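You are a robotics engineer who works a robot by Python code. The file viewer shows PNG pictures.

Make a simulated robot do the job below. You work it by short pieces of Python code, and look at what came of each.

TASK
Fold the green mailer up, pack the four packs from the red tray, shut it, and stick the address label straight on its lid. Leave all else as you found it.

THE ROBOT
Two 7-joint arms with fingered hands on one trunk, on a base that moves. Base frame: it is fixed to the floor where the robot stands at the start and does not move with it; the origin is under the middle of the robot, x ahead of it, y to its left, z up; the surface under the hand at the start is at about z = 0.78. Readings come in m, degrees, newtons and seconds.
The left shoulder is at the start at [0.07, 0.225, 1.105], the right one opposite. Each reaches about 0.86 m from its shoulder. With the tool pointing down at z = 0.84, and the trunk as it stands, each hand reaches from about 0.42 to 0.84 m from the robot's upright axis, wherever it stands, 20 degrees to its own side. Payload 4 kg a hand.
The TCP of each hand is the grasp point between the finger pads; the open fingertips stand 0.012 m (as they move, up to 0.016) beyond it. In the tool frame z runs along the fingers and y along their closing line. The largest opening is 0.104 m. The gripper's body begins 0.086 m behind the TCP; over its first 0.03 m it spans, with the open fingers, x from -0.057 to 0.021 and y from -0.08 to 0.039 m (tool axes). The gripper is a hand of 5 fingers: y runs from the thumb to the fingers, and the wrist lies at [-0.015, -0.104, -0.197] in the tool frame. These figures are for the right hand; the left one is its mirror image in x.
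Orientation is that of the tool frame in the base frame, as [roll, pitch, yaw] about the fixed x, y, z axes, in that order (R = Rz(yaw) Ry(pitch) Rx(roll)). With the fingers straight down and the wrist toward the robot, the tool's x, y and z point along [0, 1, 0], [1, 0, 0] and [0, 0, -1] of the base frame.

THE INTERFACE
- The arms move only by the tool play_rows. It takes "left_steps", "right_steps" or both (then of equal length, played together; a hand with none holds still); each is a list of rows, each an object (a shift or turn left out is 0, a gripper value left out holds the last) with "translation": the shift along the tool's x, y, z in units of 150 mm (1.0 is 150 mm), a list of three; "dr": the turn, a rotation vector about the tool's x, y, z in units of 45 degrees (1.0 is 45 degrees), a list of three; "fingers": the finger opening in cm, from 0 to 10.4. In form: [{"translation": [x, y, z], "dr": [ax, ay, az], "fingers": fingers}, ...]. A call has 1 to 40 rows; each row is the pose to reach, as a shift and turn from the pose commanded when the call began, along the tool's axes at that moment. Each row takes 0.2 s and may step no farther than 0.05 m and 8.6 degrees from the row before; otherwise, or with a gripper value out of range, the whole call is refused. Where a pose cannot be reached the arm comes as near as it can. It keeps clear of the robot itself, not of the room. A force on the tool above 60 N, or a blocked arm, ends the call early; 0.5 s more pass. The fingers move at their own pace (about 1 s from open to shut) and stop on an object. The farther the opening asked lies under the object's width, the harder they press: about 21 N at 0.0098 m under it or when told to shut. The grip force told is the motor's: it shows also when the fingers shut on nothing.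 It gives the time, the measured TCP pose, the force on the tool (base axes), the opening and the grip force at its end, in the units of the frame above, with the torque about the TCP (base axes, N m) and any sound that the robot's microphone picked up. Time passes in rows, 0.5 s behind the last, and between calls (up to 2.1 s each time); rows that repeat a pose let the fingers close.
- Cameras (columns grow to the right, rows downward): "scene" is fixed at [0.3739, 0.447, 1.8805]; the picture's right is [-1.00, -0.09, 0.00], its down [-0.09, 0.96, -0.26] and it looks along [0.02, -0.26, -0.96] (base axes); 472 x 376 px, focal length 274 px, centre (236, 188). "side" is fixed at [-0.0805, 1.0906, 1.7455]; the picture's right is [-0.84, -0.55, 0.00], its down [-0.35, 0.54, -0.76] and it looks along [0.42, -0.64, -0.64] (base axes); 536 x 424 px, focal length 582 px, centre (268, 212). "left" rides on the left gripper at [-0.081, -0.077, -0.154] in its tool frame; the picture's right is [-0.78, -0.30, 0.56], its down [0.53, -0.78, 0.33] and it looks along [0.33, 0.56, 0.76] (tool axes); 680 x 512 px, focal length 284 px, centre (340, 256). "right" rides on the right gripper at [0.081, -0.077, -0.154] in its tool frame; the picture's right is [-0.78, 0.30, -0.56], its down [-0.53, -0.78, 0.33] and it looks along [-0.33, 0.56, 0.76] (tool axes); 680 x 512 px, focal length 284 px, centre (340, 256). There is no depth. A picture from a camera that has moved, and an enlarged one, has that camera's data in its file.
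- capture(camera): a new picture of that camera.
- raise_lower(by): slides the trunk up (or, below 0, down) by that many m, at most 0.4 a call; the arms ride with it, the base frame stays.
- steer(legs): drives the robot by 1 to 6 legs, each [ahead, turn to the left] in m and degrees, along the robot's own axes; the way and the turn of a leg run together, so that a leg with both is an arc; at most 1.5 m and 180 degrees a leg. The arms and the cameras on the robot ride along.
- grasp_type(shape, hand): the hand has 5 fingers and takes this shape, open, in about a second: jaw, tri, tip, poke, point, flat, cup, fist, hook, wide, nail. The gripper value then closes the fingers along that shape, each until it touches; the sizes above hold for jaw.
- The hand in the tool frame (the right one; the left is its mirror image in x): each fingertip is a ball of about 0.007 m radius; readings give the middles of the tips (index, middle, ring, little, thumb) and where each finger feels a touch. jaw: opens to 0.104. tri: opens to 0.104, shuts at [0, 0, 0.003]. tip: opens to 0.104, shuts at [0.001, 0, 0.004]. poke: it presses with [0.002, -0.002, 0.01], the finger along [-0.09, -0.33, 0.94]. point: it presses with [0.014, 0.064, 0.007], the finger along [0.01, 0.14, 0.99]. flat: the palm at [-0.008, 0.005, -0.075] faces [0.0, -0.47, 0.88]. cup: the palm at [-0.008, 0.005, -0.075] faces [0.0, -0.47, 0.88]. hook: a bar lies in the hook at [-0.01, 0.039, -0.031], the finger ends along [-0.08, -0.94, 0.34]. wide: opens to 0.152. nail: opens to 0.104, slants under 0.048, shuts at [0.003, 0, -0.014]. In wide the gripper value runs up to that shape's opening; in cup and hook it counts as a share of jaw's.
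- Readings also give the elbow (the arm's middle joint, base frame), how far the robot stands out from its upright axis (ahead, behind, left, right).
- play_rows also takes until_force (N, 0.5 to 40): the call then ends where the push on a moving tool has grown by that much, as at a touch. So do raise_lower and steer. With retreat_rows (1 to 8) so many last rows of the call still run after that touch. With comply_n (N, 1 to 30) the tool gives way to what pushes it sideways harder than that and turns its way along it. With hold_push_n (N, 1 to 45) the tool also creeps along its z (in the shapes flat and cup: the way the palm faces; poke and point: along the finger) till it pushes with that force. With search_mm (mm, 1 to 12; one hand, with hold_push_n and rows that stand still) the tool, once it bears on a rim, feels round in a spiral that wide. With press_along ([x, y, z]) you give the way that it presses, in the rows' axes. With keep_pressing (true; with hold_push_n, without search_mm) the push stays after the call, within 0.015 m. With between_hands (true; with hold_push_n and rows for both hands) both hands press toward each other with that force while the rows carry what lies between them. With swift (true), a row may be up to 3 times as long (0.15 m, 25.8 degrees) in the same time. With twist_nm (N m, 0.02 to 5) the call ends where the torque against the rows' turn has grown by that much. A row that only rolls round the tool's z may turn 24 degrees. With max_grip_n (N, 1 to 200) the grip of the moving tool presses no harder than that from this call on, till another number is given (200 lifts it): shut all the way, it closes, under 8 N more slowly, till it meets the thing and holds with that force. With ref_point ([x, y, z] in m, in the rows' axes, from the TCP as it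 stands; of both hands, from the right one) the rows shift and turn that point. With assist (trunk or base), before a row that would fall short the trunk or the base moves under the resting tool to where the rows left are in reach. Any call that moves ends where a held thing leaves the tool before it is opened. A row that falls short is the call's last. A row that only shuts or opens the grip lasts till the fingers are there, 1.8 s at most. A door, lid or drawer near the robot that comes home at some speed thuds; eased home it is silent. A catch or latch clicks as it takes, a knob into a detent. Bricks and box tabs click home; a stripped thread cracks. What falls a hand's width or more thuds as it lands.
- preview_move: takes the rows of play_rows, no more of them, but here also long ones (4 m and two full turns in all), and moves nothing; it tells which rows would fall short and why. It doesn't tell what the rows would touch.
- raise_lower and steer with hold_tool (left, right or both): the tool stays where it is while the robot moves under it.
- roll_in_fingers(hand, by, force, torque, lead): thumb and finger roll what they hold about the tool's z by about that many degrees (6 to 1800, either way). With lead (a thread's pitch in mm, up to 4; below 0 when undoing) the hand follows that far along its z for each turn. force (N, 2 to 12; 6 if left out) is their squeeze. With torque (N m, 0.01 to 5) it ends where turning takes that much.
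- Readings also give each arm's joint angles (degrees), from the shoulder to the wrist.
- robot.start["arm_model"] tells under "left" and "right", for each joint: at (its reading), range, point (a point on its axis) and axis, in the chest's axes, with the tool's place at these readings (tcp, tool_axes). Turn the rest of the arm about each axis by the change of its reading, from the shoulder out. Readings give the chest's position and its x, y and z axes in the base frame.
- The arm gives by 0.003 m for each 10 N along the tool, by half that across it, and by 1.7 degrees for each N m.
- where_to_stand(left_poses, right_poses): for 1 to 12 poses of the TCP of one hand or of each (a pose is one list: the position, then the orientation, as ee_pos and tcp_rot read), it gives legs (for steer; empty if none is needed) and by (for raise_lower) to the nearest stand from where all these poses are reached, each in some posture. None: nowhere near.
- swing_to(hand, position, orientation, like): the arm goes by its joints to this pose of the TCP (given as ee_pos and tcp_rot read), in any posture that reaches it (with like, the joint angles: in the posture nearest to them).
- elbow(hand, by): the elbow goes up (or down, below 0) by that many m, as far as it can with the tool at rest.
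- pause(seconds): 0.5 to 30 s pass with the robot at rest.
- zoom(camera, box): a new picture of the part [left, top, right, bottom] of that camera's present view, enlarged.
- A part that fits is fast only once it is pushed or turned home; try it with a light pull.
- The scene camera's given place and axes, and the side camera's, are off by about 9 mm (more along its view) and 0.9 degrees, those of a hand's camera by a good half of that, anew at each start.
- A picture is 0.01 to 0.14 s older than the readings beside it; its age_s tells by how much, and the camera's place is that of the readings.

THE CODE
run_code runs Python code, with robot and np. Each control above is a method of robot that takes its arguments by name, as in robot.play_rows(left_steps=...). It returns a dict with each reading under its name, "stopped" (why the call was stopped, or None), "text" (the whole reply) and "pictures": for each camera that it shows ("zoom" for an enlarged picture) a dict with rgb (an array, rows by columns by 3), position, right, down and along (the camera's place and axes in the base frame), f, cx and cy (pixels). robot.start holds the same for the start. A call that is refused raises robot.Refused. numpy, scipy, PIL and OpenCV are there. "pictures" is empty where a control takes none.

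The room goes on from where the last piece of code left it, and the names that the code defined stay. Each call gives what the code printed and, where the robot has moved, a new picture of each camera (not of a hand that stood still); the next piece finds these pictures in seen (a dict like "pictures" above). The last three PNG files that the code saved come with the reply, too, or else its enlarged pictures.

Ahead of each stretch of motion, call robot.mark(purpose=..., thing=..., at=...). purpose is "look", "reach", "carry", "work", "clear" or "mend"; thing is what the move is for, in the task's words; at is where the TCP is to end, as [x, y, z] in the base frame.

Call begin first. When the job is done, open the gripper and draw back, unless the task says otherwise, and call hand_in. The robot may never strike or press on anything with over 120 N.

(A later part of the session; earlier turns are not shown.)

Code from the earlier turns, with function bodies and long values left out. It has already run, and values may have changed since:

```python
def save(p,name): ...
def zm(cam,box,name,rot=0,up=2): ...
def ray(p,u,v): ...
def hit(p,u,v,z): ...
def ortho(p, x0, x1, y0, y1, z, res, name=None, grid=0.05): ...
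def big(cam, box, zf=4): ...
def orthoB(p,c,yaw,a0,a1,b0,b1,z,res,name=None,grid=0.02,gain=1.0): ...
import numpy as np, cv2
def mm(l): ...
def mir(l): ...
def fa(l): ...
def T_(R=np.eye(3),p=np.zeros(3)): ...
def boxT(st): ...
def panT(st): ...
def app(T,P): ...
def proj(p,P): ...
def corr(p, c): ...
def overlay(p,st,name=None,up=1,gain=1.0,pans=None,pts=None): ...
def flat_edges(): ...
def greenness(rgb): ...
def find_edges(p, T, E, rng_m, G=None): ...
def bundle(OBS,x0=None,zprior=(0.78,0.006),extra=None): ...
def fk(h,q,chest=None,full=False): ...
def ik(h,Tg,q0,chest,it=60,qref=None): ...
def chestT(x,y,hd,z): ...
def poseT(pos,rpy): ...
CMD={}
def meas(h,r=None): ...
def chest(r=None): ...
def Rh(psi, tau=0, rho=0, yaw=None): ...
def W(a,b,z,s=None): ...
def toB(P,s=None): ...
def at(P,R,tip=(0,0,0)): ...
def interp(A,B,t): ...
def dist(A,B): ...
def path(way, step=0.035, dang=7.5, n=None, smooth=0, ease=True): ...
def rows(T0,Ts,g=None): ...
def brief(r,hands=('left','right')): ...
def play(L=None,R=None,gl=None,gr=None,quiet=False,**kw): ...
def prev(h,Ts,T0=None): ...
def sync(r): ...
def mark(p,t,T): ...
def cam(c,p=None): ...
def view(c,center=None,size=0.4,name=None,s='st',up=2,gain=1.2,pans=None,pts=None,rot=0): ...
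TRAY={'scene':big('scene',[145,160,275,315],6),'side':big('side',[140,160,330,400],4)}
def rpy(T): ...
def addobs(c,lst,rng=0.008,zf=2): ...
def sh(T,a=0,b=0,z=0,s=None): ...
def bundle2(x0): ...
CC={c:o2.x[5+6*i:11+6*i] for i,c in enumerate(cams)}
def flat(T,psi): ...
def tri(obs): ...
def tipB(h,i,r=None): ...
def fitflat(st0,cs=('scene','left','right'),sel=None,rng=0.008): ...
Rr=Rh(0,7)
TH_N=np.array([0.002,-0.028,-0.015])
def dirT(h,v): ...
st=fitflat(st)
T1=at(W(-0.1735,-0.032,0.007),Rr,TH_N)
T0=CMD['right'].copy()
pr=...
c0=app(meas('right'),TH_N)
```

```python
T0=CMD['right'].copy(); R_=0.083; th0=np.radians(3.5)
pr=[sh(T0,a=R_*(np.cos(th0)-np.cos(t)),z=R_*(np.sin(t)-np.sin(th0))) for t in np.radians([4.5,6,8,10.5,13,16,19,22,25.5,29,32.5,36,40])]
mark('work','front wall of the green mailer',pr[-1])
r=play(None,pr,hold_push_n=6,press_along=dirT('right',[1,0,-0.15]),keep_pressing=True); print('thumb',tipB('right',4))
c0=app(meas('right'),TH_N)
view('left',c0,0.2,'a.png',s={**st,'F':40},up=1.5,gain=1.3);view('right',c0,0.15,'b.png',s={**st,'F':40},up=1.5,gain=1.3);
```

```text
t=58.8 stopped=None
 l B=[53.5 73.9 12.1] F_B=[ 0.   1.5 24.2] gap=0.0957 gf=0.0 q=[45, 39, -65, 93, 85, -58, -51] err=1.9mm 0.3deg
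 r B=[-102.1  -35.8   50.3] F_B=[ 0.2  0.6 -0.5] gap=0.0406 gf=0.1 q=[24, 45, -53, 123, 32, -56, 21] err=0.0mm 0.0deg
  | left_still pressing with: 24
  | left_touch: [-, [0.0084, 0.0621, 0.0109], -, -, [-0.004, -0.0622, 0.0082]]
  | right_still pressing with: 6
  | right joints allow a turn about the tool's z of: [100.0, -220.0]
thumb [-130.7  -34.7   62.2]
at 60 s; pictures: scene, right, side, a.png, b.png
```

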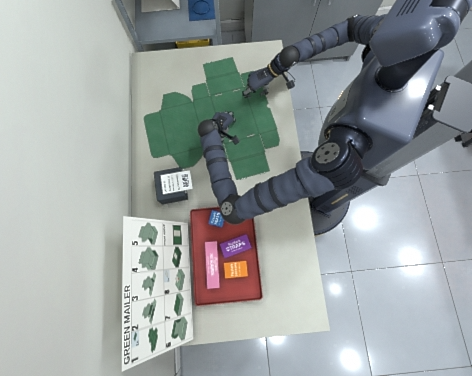

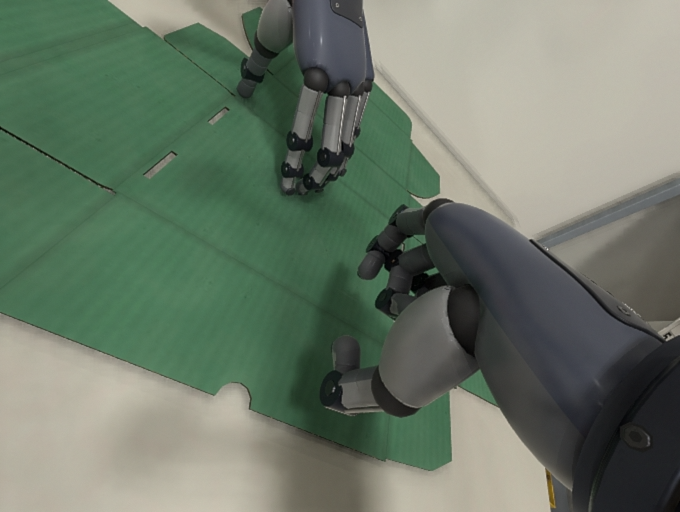

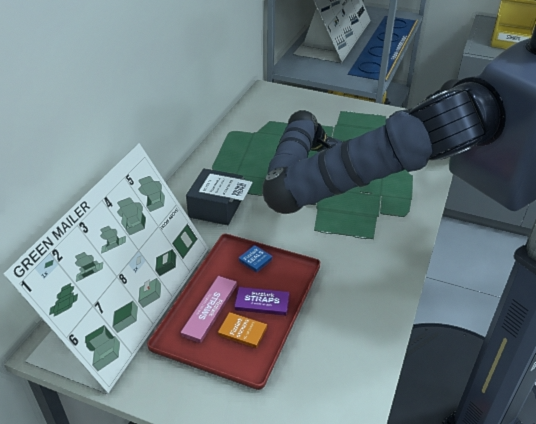

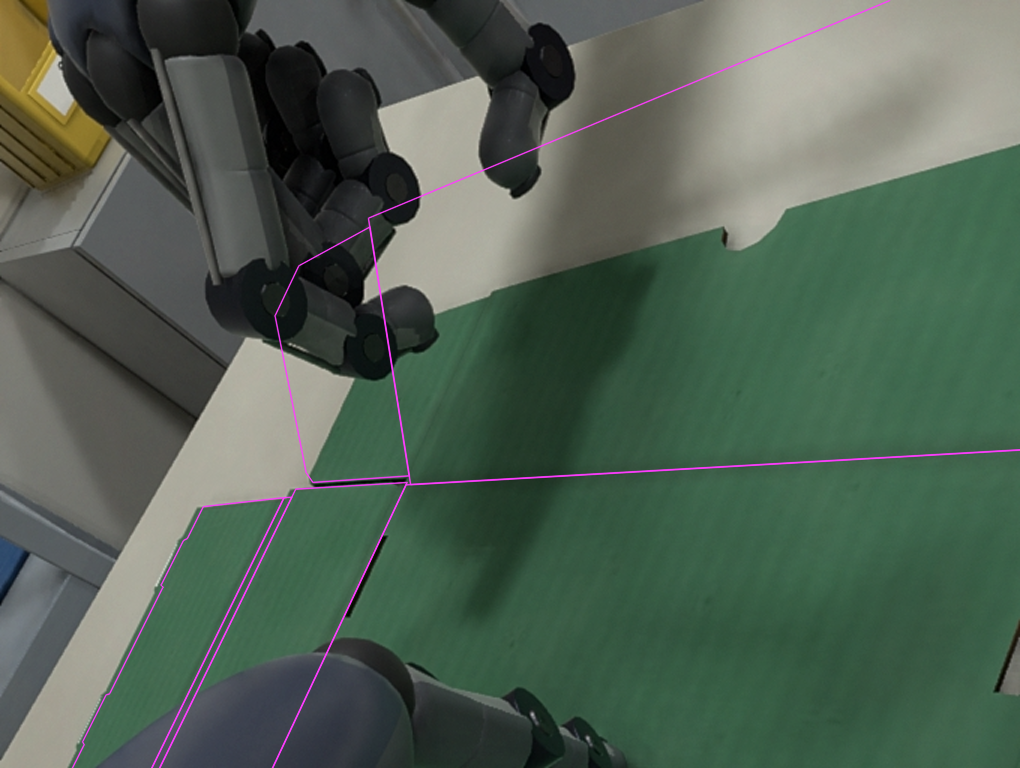

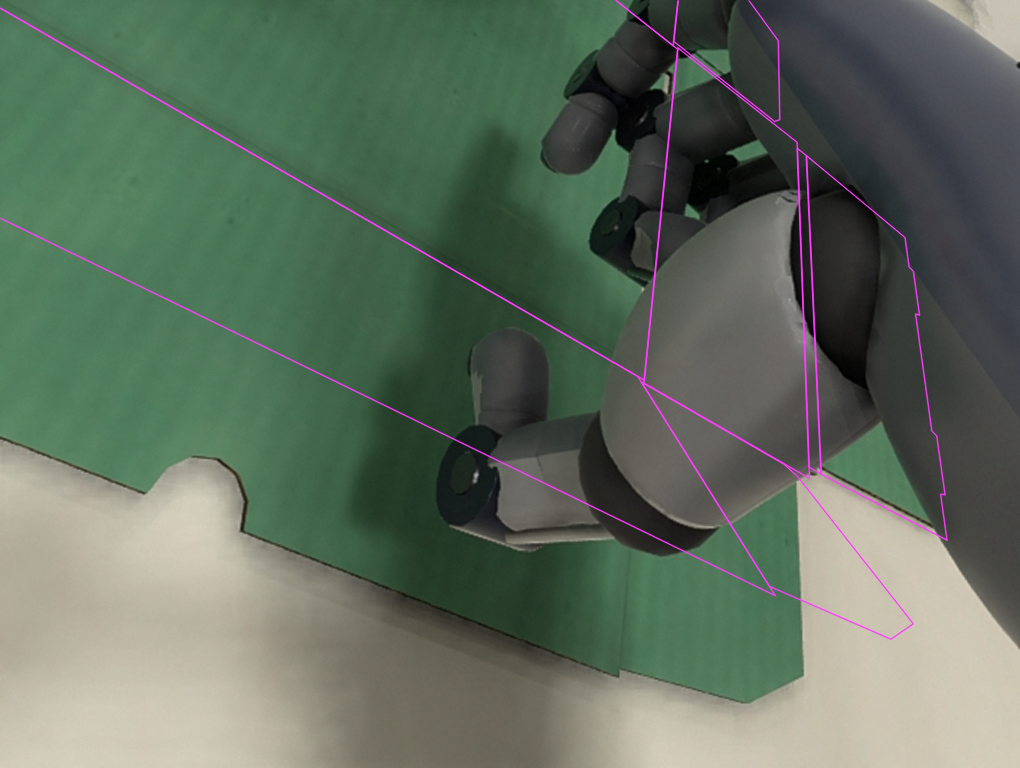

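```python
CMD['left']=meas('left')
mark('work','base of the green mailer, held down',CMD['left'])
r=play([CMD['left']]*3,None,hold_push_n=36,keep_pressing=True)
CMD['right']=meas('right')
st=fitflat(st)
T1=at(W(-0.1735,-0.032,0.0065),Rr,TH_N)
pr=path([CMD['right'],sh(T1,a=-0.002,z=0.025),sh(T1,z=0.003)],step=0.016,smooth=1)+[sh(T1,z=0.001),T1]
mark('mend','front wall of the green mailer',T1)
r=play(None,pr); print('thumb',tipB('right',4))
c0=app(meas('right'),TH_N)
view('left',c0,0.06,'a.png',up=1.5,gain=1.3);view('right',c0,0.1,'b.png',up=1.5,gain=1.3);
```

```text
t=60.9 stopped=None
 l B=[53.1 72.5 12.6] F_B=[ 0.5  3.  36.5] gap=0.0952 gf=0.0 q=[45, 39, -65, 93, 85, -58, -51] err=0.0mm 0.0deg
 r B=[-92.3 -34.6  49.1] F_B=[-0.2 -0.7 -1. ] gap=0.0406 gf=0.1 q=[26, 43, -53, 121, 32, -56, 20] err=9.9mm 0.1deg
  | left_mean force: [-0.92, 3.06, 33.58]
  | left_still pressing with: 36
  | left_touch: [-, [0.007, 0.061, 0.0119], -, -, [-0.0043, -0.0647, 0.0081]]
  | right_mean force: [-0.14, -0.06, 0.24]
  | right_still pressing with: 6
  | left joints allow a turn about the tool's z of: [140.0, -160.0]
fit [ 0.4526 -0.1739 21.3829] [165, 47, 91] med 0.52 shift [ 0.8 -0.7  0. ]
t=63.1 stopped=None
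 l B=[52.6 73.5 12.8] F_B=[ 1.7  4.1 35.7] gap=0.0942 gf=0.1 q=[45, 39, -65, 93, 85, -58, -52] err=0.6mm 0.4deg
 r B=[-141.5  -31.7   -3.4] F_B=[-1.1  0.3  4. ] gap=0.0406 gf=0.0 q=[16, 49, -53, 120, 27, -45, 21] err=3.9mm 0.3deg
  | left_still pressing with: 36
  | left_touch: [-, [0.007, 0.0611, 0.0117], -, -, [-0.0046, -0.0652, 0.0065]]
  | right_touch: [-, -, -, -, [-0.0019, -0.0302, -0.0077]]
  | right joints allow a turn about the tool's z of: [120.0, -250.0]
thumb [-170.1  -30.3    8.6]
at 64 s; pictures: scene, right, side, a.png, b.png
```

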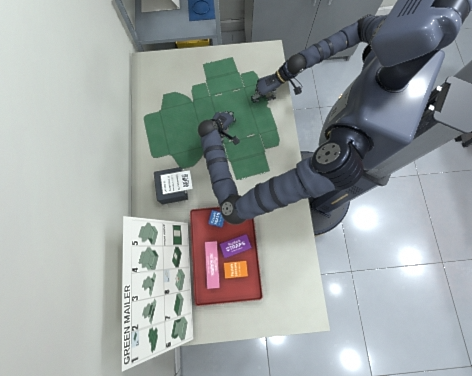

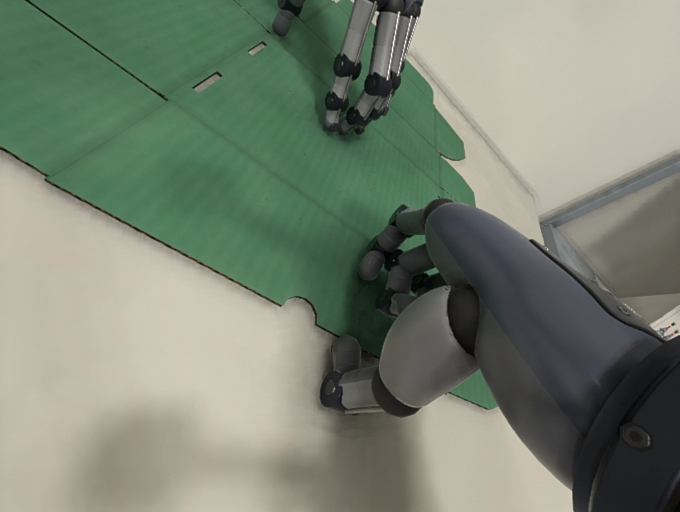

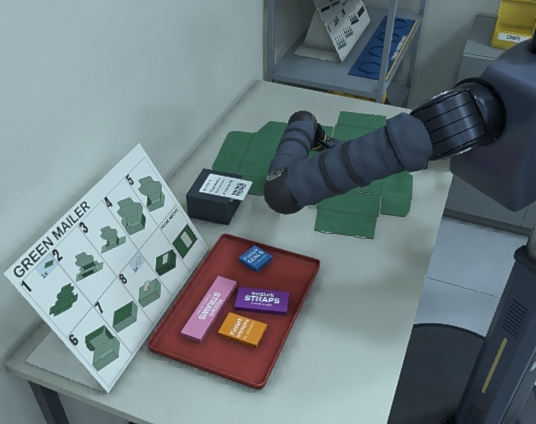

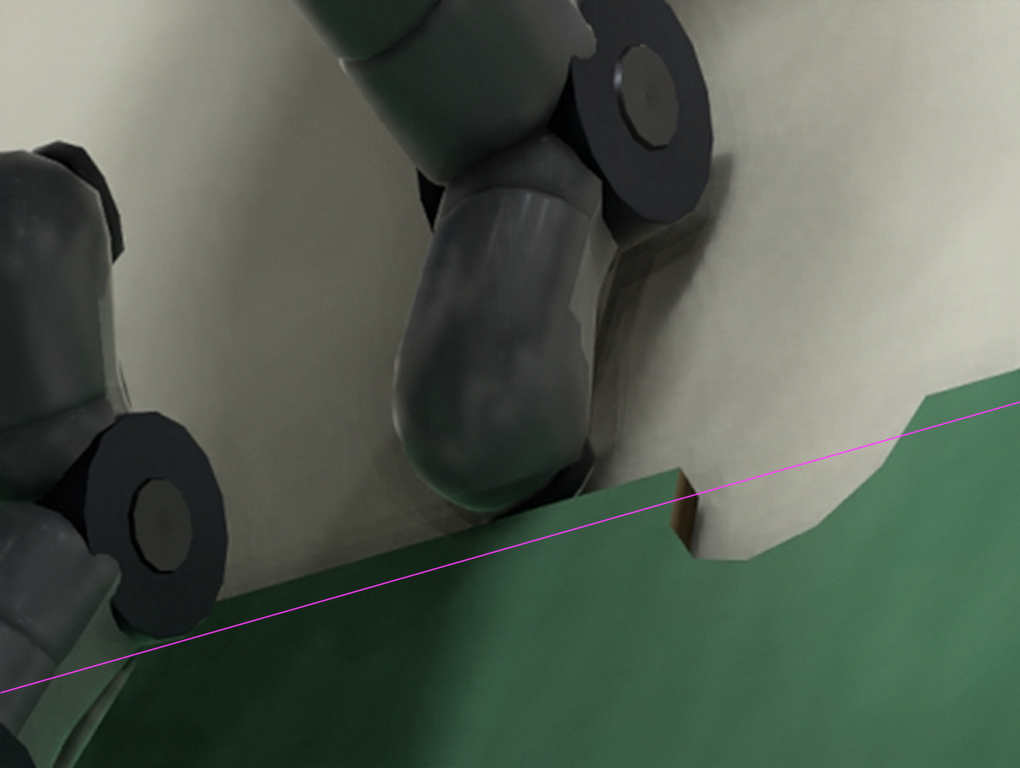

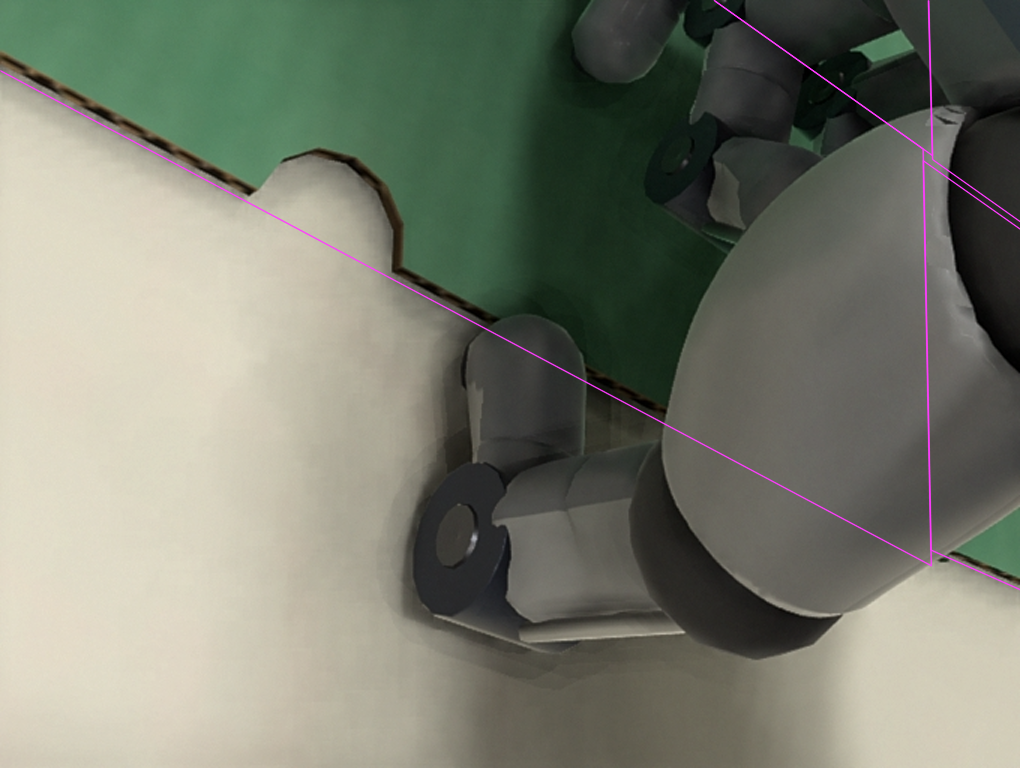

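```python
CMD['right']=meas('right'); T0=CMD['right'].copy(); R_=0.083
pr=[sh(T0,a=0.002),sh(T0,a=0.003),sh(T0,a=0.003),sh(T0,a=0.003)]+[sh(T0,a=0.003+R_*(1-np.cos(t)),z=R_*np.sin(t)) for t in np.radians([1.5,4,8,13,19,25,31,37,43,49,55,61,66,70])]
mark('work','front wall of the green mailer',pr[-1])
r=play(None,pr,hold_push_n=12,press_along=dirT('right',[1,0,-0.4]),keep_pressing=True); print('thumb',tipB('right',4))
c0=app(meas('right'),TH_N)
view('left',c0,0.25,'a.png',s={**st,'F':70},up=1.5,gain=1.3);view('right',c0,0.15,'b.png',s={**st,'F':70},up=1.5,gain=1.3);
```

```text
t=68.0 stopped=None
 l B=[53.5 72.6 12.6] F_B=[ 3.9  3.3 36.6] gap=0.0937 gf=0.1 q=[45, 39, -65, 93, 85, -57, -51] err=0.9mm 0.3deg
 r B=[-85.2 -33.8  71.1] F_B=[-1.9 -0.3 -3.3] gap=0.0415 gf=0.0 q=[28, 42, -52, 122, 34, -60, 21] err=0.0mm 0.0deg
  | left_still pressing with: 36
  | left_touch: [-, [0.0075, 0.0607, 0.011], -, -, [-0.0051, -0.0641, 0.0086]]
  | right_still pressing with: 12
  | right_touch: [-, -, -, -, [0.008, -0.0237, -0.0083]]
  | right joints allow a turn about the tool's z of: [90.0, -210.0]
thumb [-115.6  -28.5   82.1]
at 69 s; pictures: scene, right, side, a.png, b.png
```

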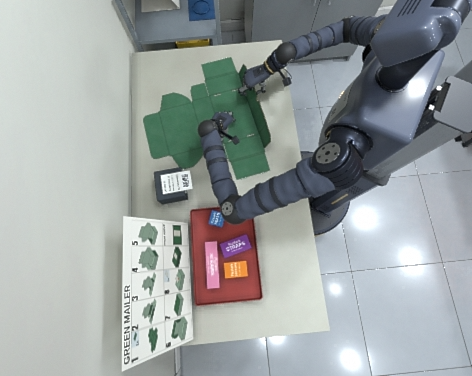

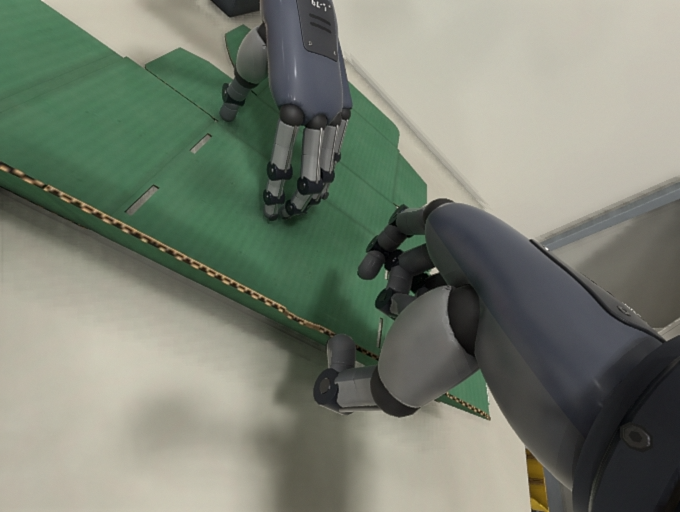

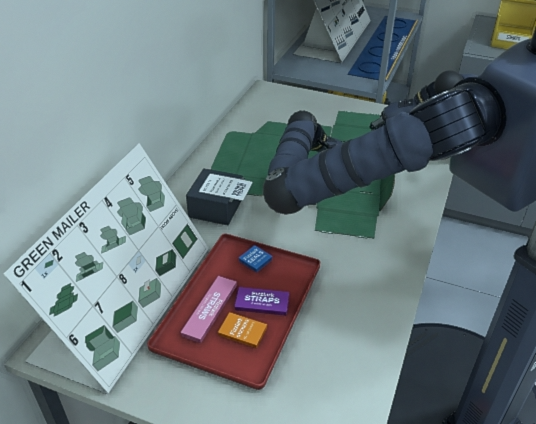

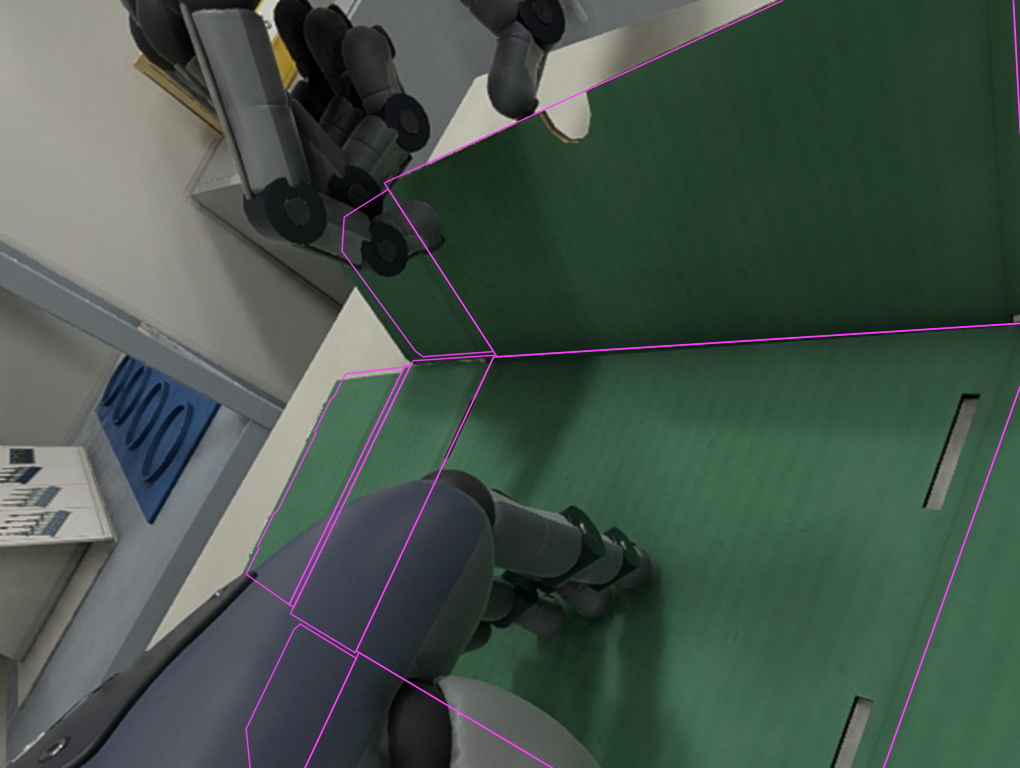

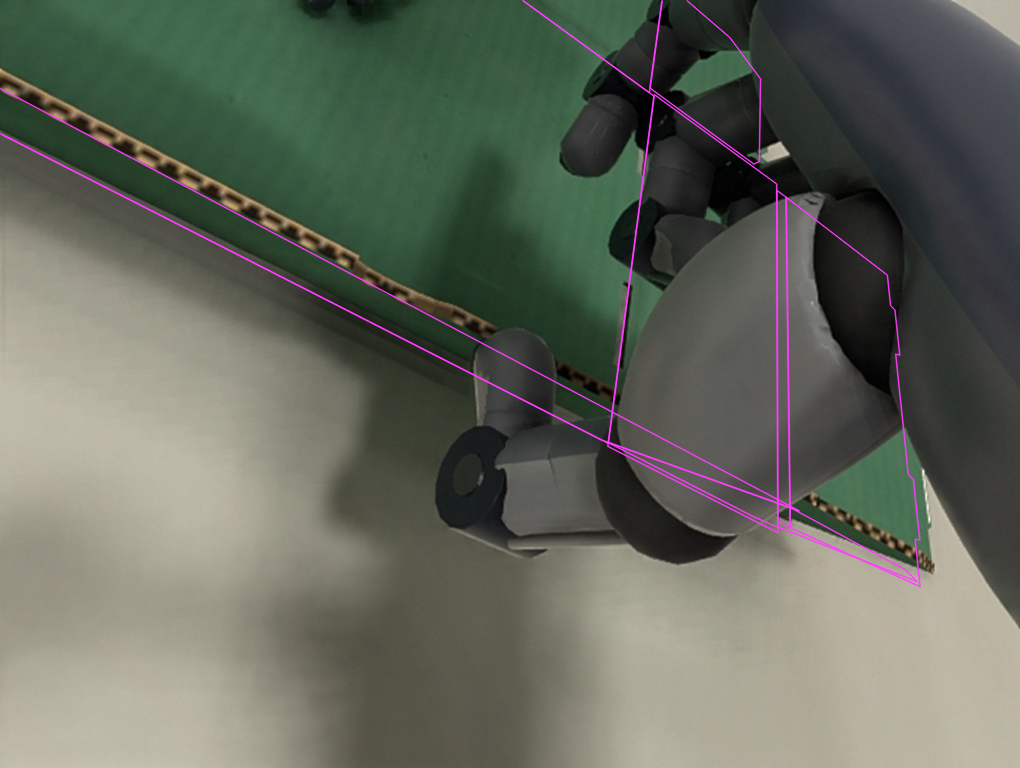

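```python
r=robot.pause(seconds=0.5); sync(r); brief(r); print('thumb',tipB('right',4))
st=fitflat(st,sel=lambda P:P[0]>-0.079)
print('thumb',tipB('right',4))
NT=np.array([0.002,-0.0221,-0.007])  # thumb nail edge in the tool frame
def wallF(th,rr,b,off=0.0014):
    t=np.radians(th); return W(-0.0794-rr*np.cos(t)-off*np.sin(t),b,0.0015+rr*np.sin(t)-off*np.cos(t))
pn=toB(app(CMD['right'],NT)); print(pn,np.degrees(np.arctan2(pn[2]-0.0015,-0.0794-pn[0])),np.hypot(pn[2]-0.0015,-0.0794-pn[0]))
```

```text
t=71.2 stopped=None
 l B=[54.7 72.3 12.5] F_B=[ 5.1  3.8 35.5] gap=0.0936 gf=0.1 q=[45, 39, -65, 93, 85, -58, -51] err=0.0mm 0.0deg
 r B=[-71.2 -34.   70.3] F_B=[-3.1  0.1  0.5] gap=0.0409 gf=0.1 q=[29, 40, -52, 120, 34, -60, 20] err=0.0mm 0.0deg
  | left_mean force: [2.41, 4.14, 36.02]
  | left_still pressing with: 36
  | left_touch: [-, [0.0072, 0.0624, 0.0109], -, -, [-0.0047, -0.0657, 0.009]]
  | right_mean force: [-3.01, -1.22, 0.39]
  | right_still pressing with: 12
  | right_touch: [-, -, -, -, [0.0039, -0.0216, -0.0161]]
thumb [-100.3  -29.9   81.9]
fit [ 0.4549 -0.174  22.2563] [126, 16, 62] med 0.56 shift [ 2.  -0.9  0. ]
thumb [-102.8  -27.4   81.9]
[-0.0965 -0.0292  0.0745] 76.85451354475423 0.07498665758694181
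at 71 s; pictures: scene, right, side, 244_zoom.png
```

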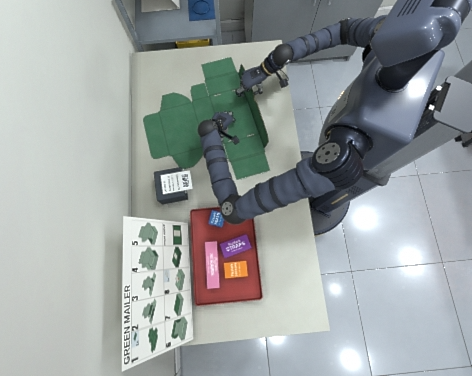

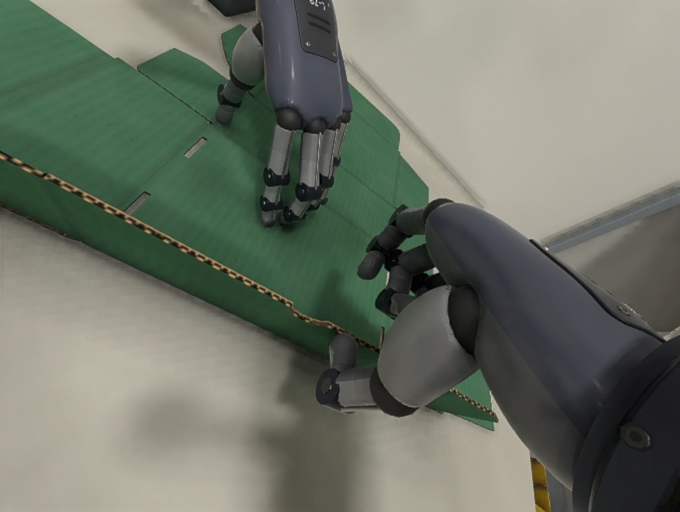

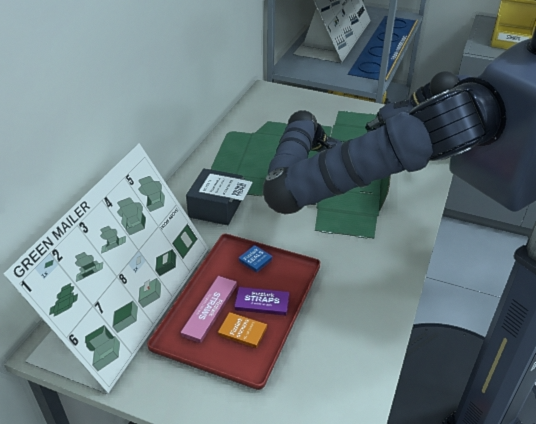

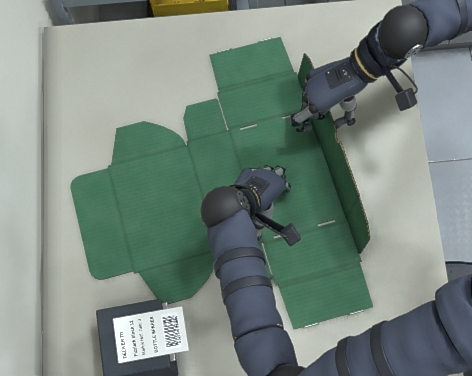

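```python
Rr=Rh(0,7)
def thumbF(th,rr,b):
    lead=max(0.0077,0.0099*np.cos(np.radians(49-(th-90))))
    return at(wallF(th,rr,b,0.0014+lead),Rr,TH_N)
way=[CMD['right']]+[thumbF(t,rr,b) for t,rr,b in ((86,0.080,-0.032),(95,0.077,-0.036),(104,0.075,-0.04),(112,0.074,-0.042),(120,0.074,-0.042))]
pr=path(way,step=0.009)
back=path([pr[-1]]+[thumbF(t,0.074,-0.042) for t in (110,100,90,80,70)],step=0.014)
mark('work','front wall of the green mailer',pr[-1])
r=play(None,pr+[pr[-1]]+back); print('thumb',tipB('right',4))
view('left',W(-0.08,0,0.04),0.25,'a.png',s={**st,'F':90},up=1.5,gain=1.3);view('scene',W(-0.08,0,0.04),0.45,'b.png',s={**st,'F':90},up=2,gain=1.2);
```

```text
t=75.7 stopped=None
 l B=[53.8 72.4 12.7] F_B=[ 3.3  4.1 36.5] gap=0.0939 gf=0.1 q=[45, 39, -65, 93, 85, -57, -52] err=0.2mm 0.3deg
 r B=[-82.1 -45.2  52.7] F_B=[-0.5 -0.4 -0.2] gap=0.0413 gf=0.1 q=[28, 42, -53, 118, 36, -56, 16] err=4.2mm 0.5deg
  | left_still pressing with: 36
  | left_touch: [-, [0.0067, 0.0624, 0.0127], -, -, [-0.0049, -0.0649, 0.0082]]
  | right_touch: [-, -, -, -, [0.0049, -0.0216, -0.0172]]
  | right joints allow a turn about the tool's z of: [100.0, -210.0]
thumb [-112.   -39.8   65.3]
at 76 s; pictures: scene, right, side, a.png, b.png
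```

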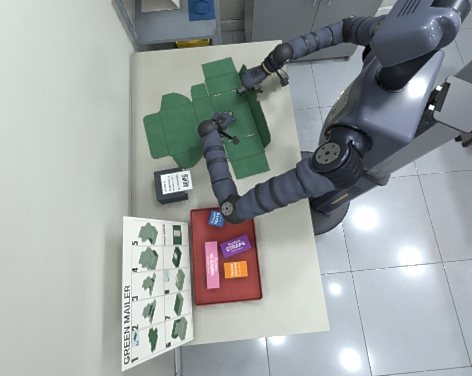

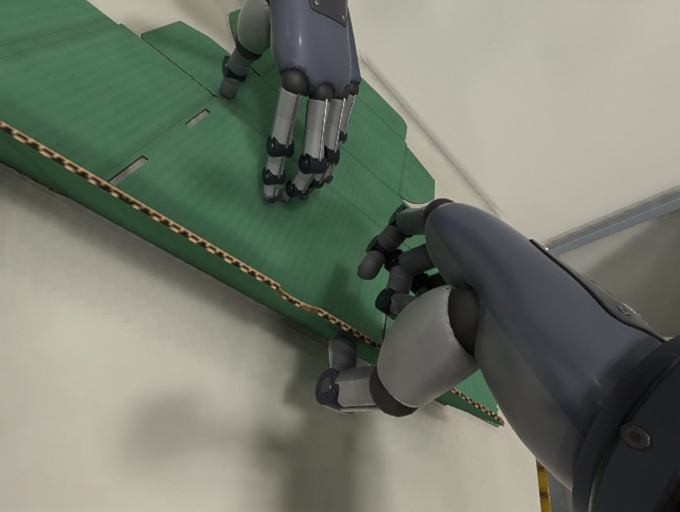

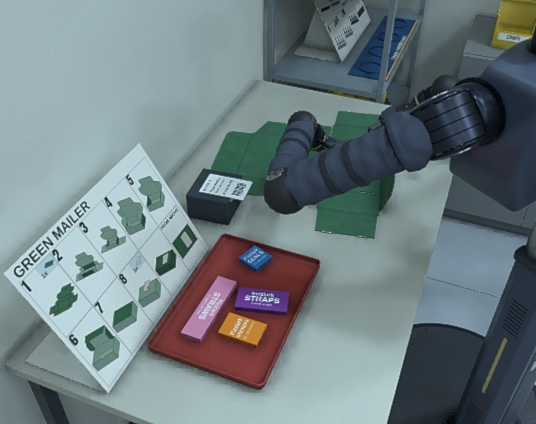

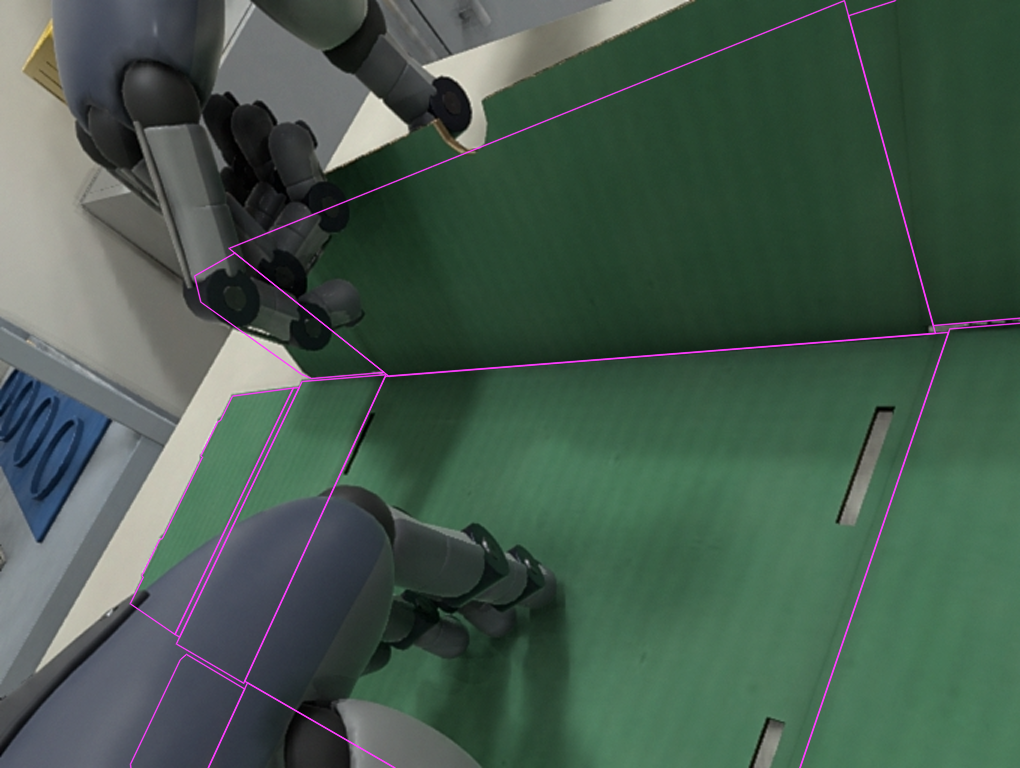

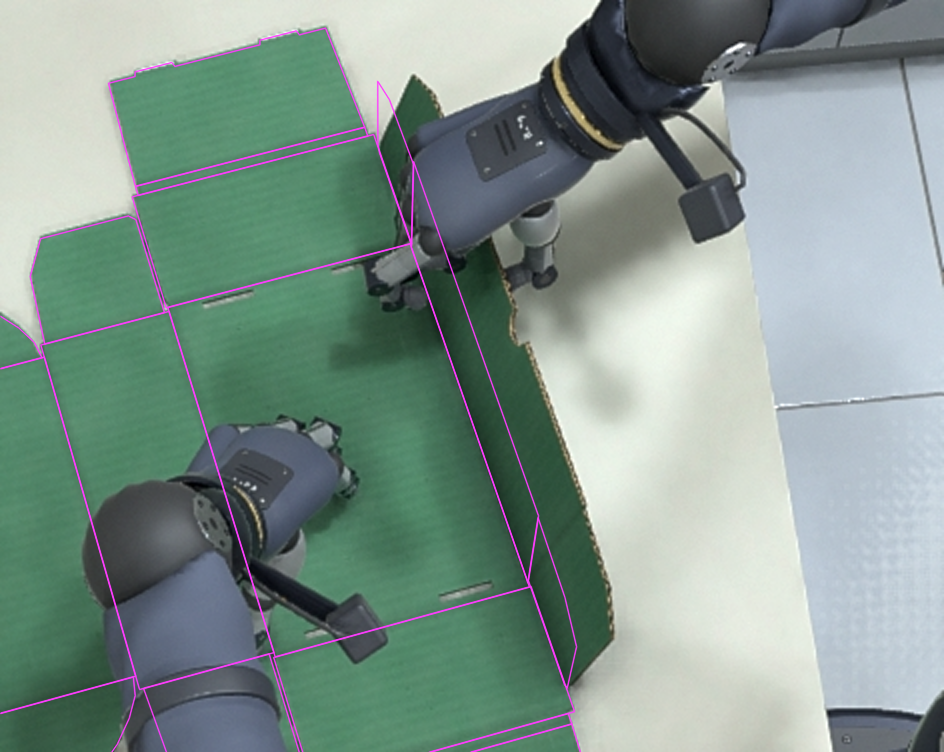

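```python
CMD['right']=interp(CMD['right'],meas('right'),0.85)
way=[CMD['right']]+[thumbF(t,rr,-0.045) for t,rr in ((80,0.073),(95,0.073),(110,0.072),(122,0.072),(134,0.072),(145,0.072))]
pr=path(way,step=0.013)
back=path([pr[-1]]+[thumbF(t,0.072,-0.045) for t in (132,120,108,96,84,76)],step=0.016)
mark('work','front wall of the green mailer',pr[-1])
r=play(None,pr+[pr[-1]]); print('thumb',tipB('right',4))
pF=cam('left')
r=play(None,back); print('thumb',tipB('right',4))
overlay(pF,{**st,'F':145},'c.png',up=1.5,gain=1.3)
v1=view('left',W(-0.08,0,0.04),0.25,'a.png',s={**st,'F':90},up=1.5,gain=1.3);v2=view('scene',W(-0.08,0,0.04),0.45,'b.png',s={**st,'F':90},up=2,gain=1.2);
```

```text
t=78.9 stopped=None
 l B=[52.9 71.8 12.2] F_B=[ 5.6  3.9 33.9] gap=0.0938 gf=0.1 q=[45, 39, -65, 93, 85, -57, -52] err=1.1mm 0.2deg
 r B=[ -1.2 -46.7  43.3] F_B=[-12.    0.4   7.8] gap=0.0413 gf=0.0 q=[36, 29, -55, 102, 37, -57, 13] err=4.9mm 0.5deg
  | left_still pressing with: 36
  | left_touch: [-, [0.0065, 0.0624, 0.0115], -, -, [-0.0041, -0.0647, 0.0081]]
  | right_touch: [-, -, -, -, [0.002, -0.0235, -0.0071]]
  | right joints allow a turn about the tool's z of: [100.0, -180.0]
thumb [-31.9 -42.2  55.3]
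t=80.7 stopped=None
 l B=[53.7 73.  12.5] F_B=[ 4.1  4.2 36.5] gap=0.0943 gf=0.0 q=[45, 39, -65, 93, 85, -57, -52] err=0.6mm 0.3deg
 r B=[-75.7 -46.6  57.5] F_B=[-0.5 -0.6 -0.5] gap=0.0404 gf=0.0 q=[29, 41, -52, 117, 38, -57, 16] err=0.6mm 0.2deg
  | left_still pressing with: 36
  | left_touch: [-, [0.0074, 0.0618, 0.0119], -, -, [-0.0047, -0.0652, 0.0081]]
  | right joints allow a turn about the tool's z of: [100.0, -200.0]
thumb [-105.8  -43.7   68.7]
at 82 s; pictures: scene, right, side, c.png, a.png, b.png
```

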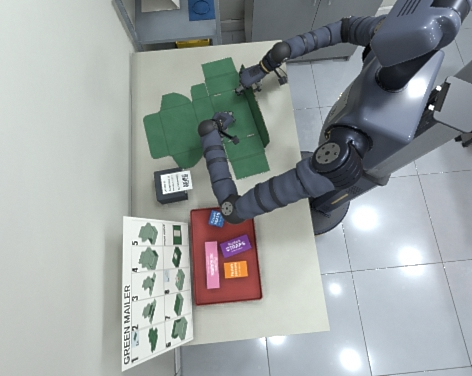

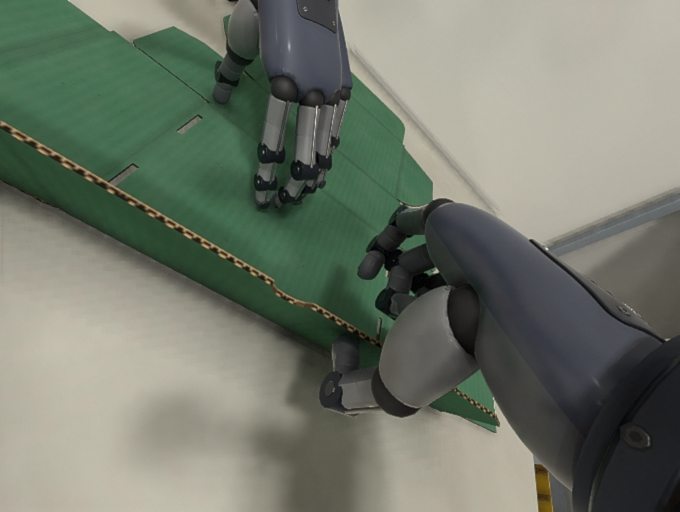

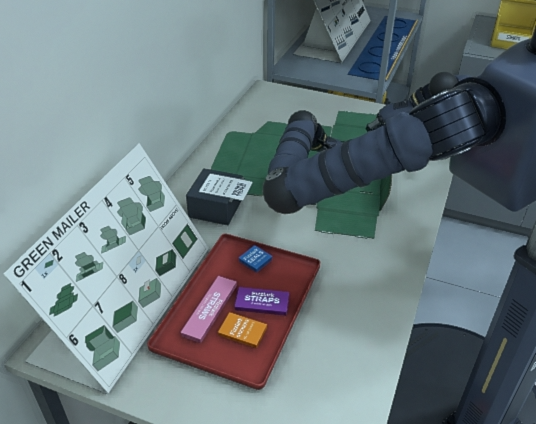

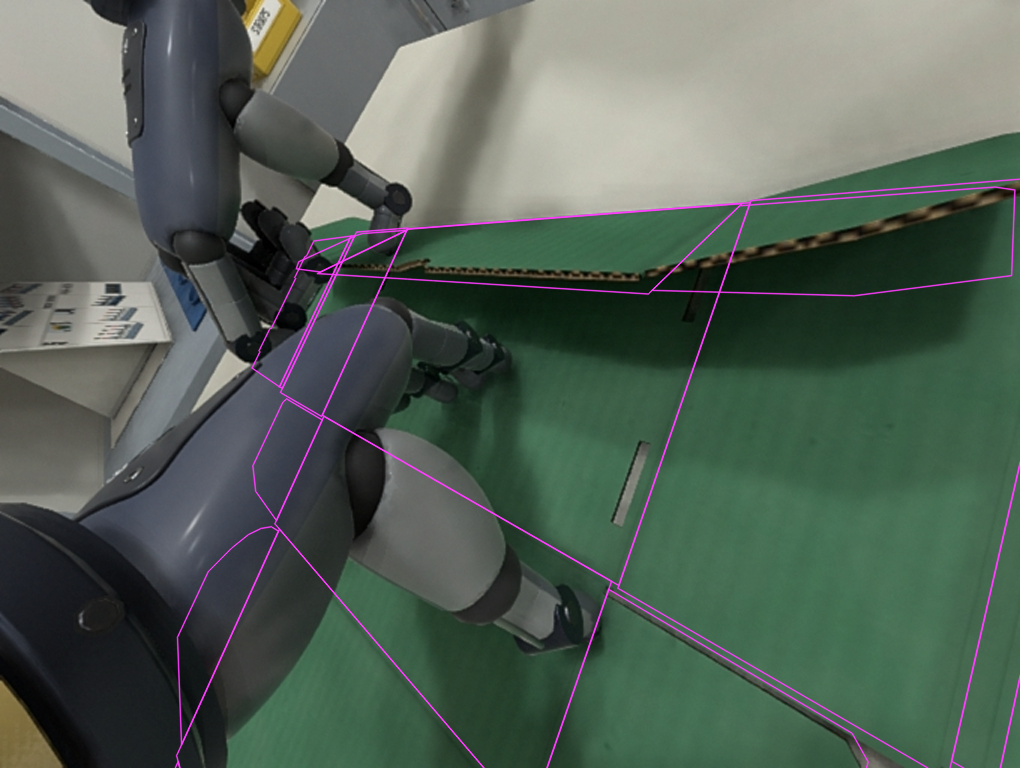

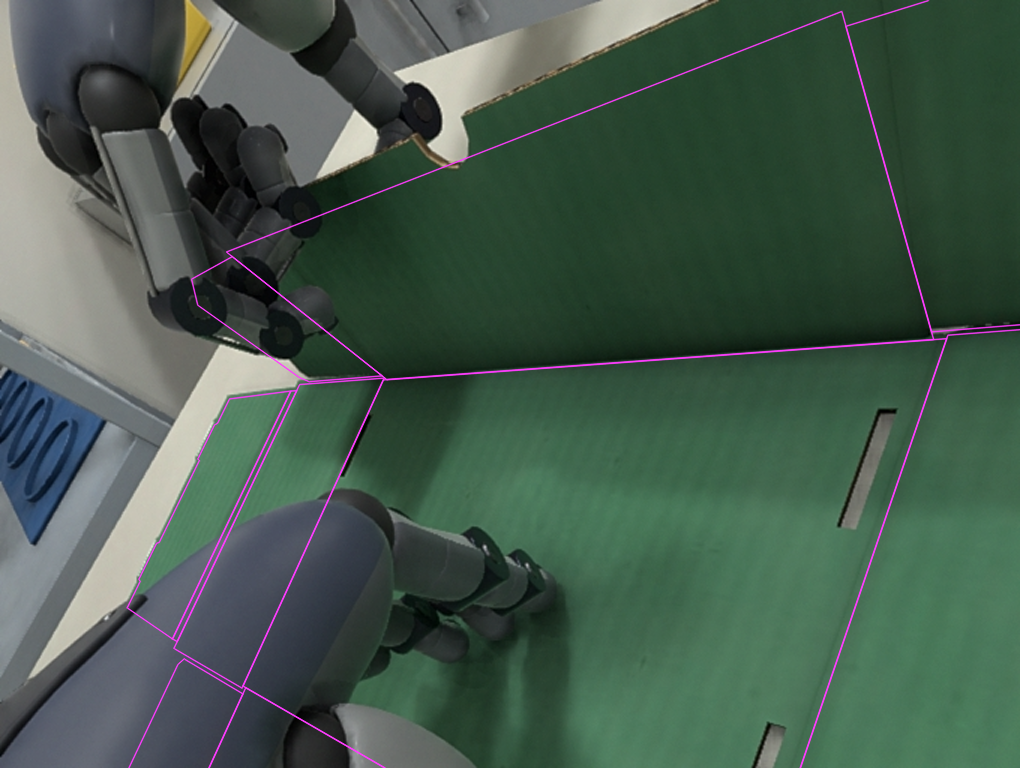

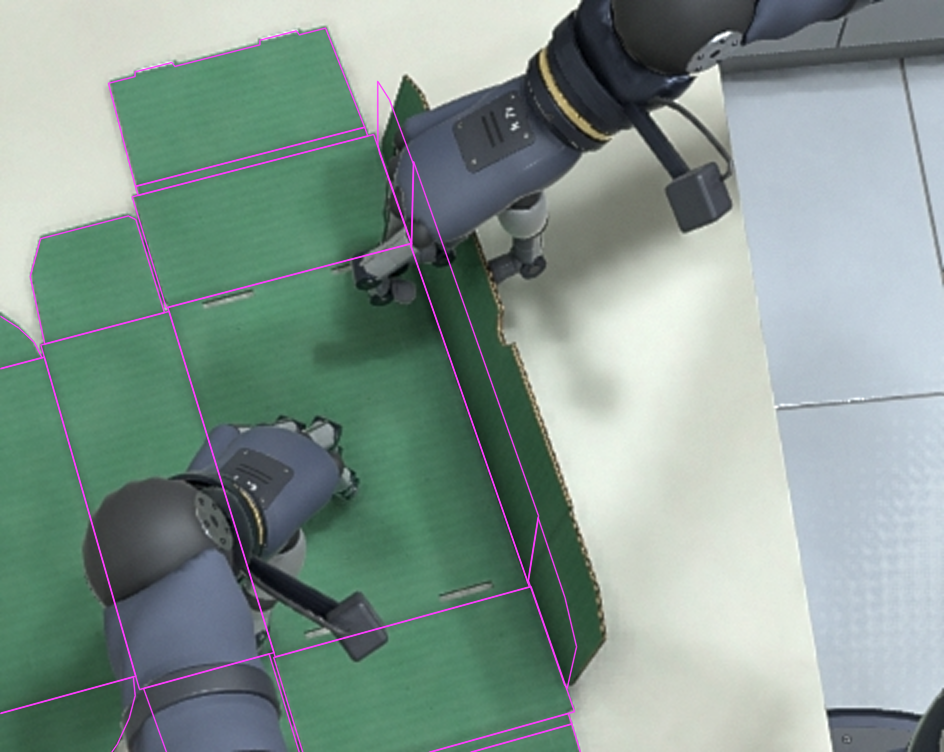

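```python
X,e=tri([(v1,467,113),(v2,513,344)]); x=toB(X); print(x,e,np.degrees(np.arctan2(x[2]-0.0015,-0.0794-x[0])))
st['F']=77.5
p=view('scene',np.array([0.55,-0.15,0.78]),0.95,'a.png',up=2,gain=1.0)
pa=corr(TRAY['scene'],CC['scene'])
ortho(p,0.1,1.0,-0.7,0.35,0.78,0.001,'b.png',grid=0.05);
```

```text
[-0.0993  0.0122  0.0832] [0.3, 0.3] 76.30590705055458
at 84 s; pictures: a.png, b.png
```

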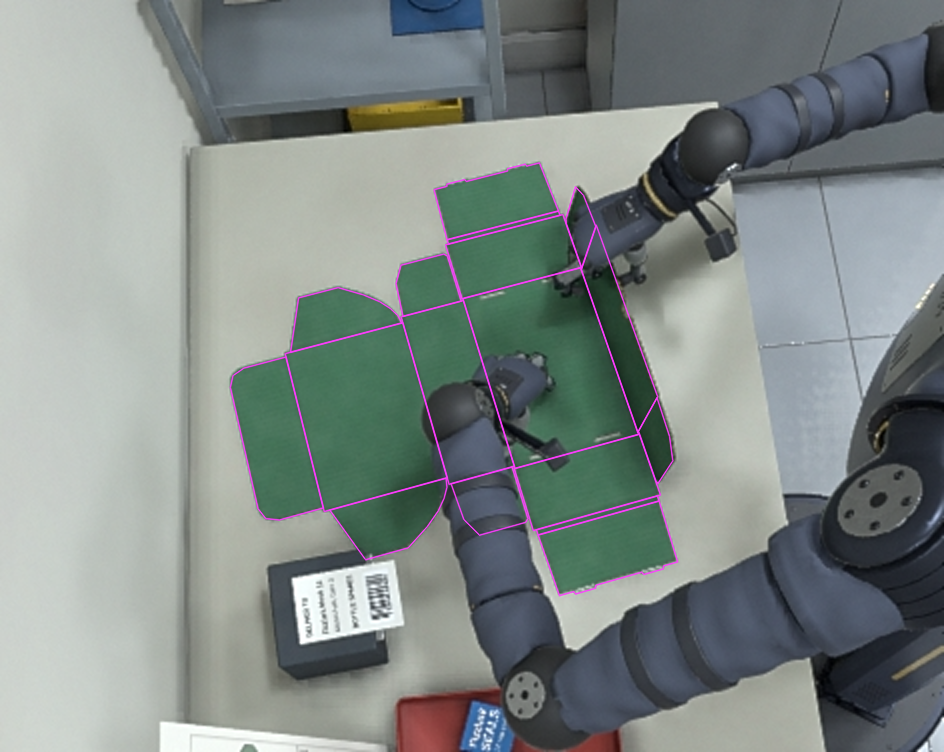

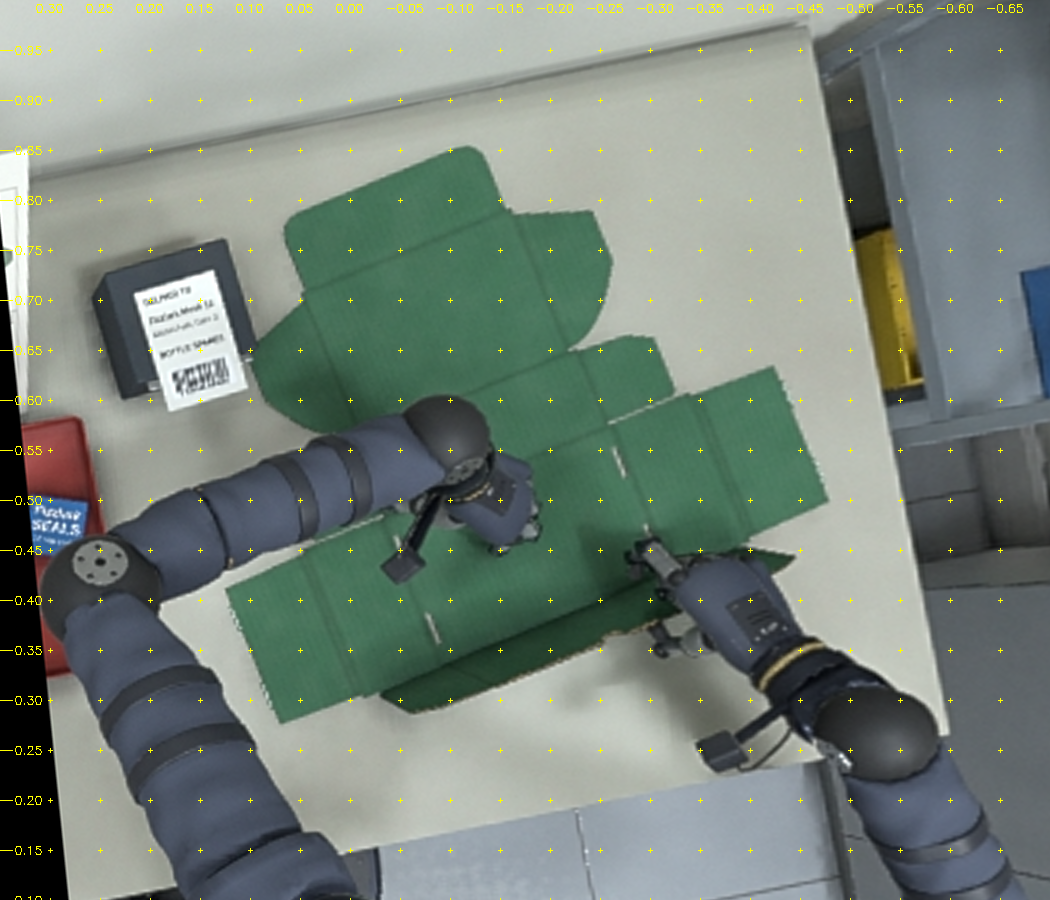

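```python
st['F']=76.3
CMD['left']=meas('left')
stN={'x':0.40,'y':-0.165,'yaw':-33.0,'z':0.78,'F':76.3}
G=at(W(-0.0945,0.05,0.064),Rh(0,0))
Gl=np.linalg.inv(boxT(st))@G
GN=boxT(stN)@Gl
up=lambda T,z:T_(T[:3,:3],T[:3,3]+[0,0,z])
hold=at(W(-0.077,0.05,0.012,stN),Rh(0,-8,yaw=stN['yaw']))
seq=[up(CMD['left'],0.11),interp(up(CMD['left'],0.11),up(G,0.06),0.5),up(G,0.06),G,up(G,0.03),interp(up(G,0.03),up(GN,0.03),0.5),up(GN,0.03),up(GN,0.13),GN,hold]
print(prev('left',seq)[:600])
# flat hand, palm down: tool tilted 28 deg
TIPF=np.array([0.0,0.108,-0.022])
def flatR(a,b,z,psi=90,tau=28,s=stN): return at(W(a,b,z,s),Rh(psi,tau,yaw=s['yaw']),TIPF)
seq=[up(CMD['right'],0.08),flatR(0.16,-0.25,0.14),flatR(0.16,-0.23,0.015),flatR(0.16,-0.10,0.015),flatR(0.13,-0.1,0.06),flatR(0.09,-0.1,0.075),flatR(0.03,-0.1,0.06)]
print(prev('right',seq)[:600])
```

```text
left hand would fall short: row 8 (row 8: joint 4 at its end (1 is at the shoulder); short by 0.024 m and 0.0 degrees; another posture of the arm reaches the last pose; with assist the robot looks for a place from which the rows are in reach)
left fingertips at the last pose, as now bent (base frame): [[0.403, -0.113, 0.761], [0.413, -0.099, 0.76], [0.424, -0.087, 0.764], [0.433, -0.074, 0.784], [0.311, -0.045, 0.782]]
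right hand would fall short: row 3 (row 3: the arm is stretched; short by 0.005 m and 0.0 degrees; another posture of the arm reaches the last pose; with assist the robot looks for a place from which the rows are in reach)
right fingertips at the last pose, as now bent (base frame): [[0.332, -0.32, 0.794], [0.318, -0.363, 0.809], [0.328, -0.377, 0.814], [0.335, -0.386, 0.82], [0.305, -0.362, 0.769]]
at 86 s; pictures: scene, side
```

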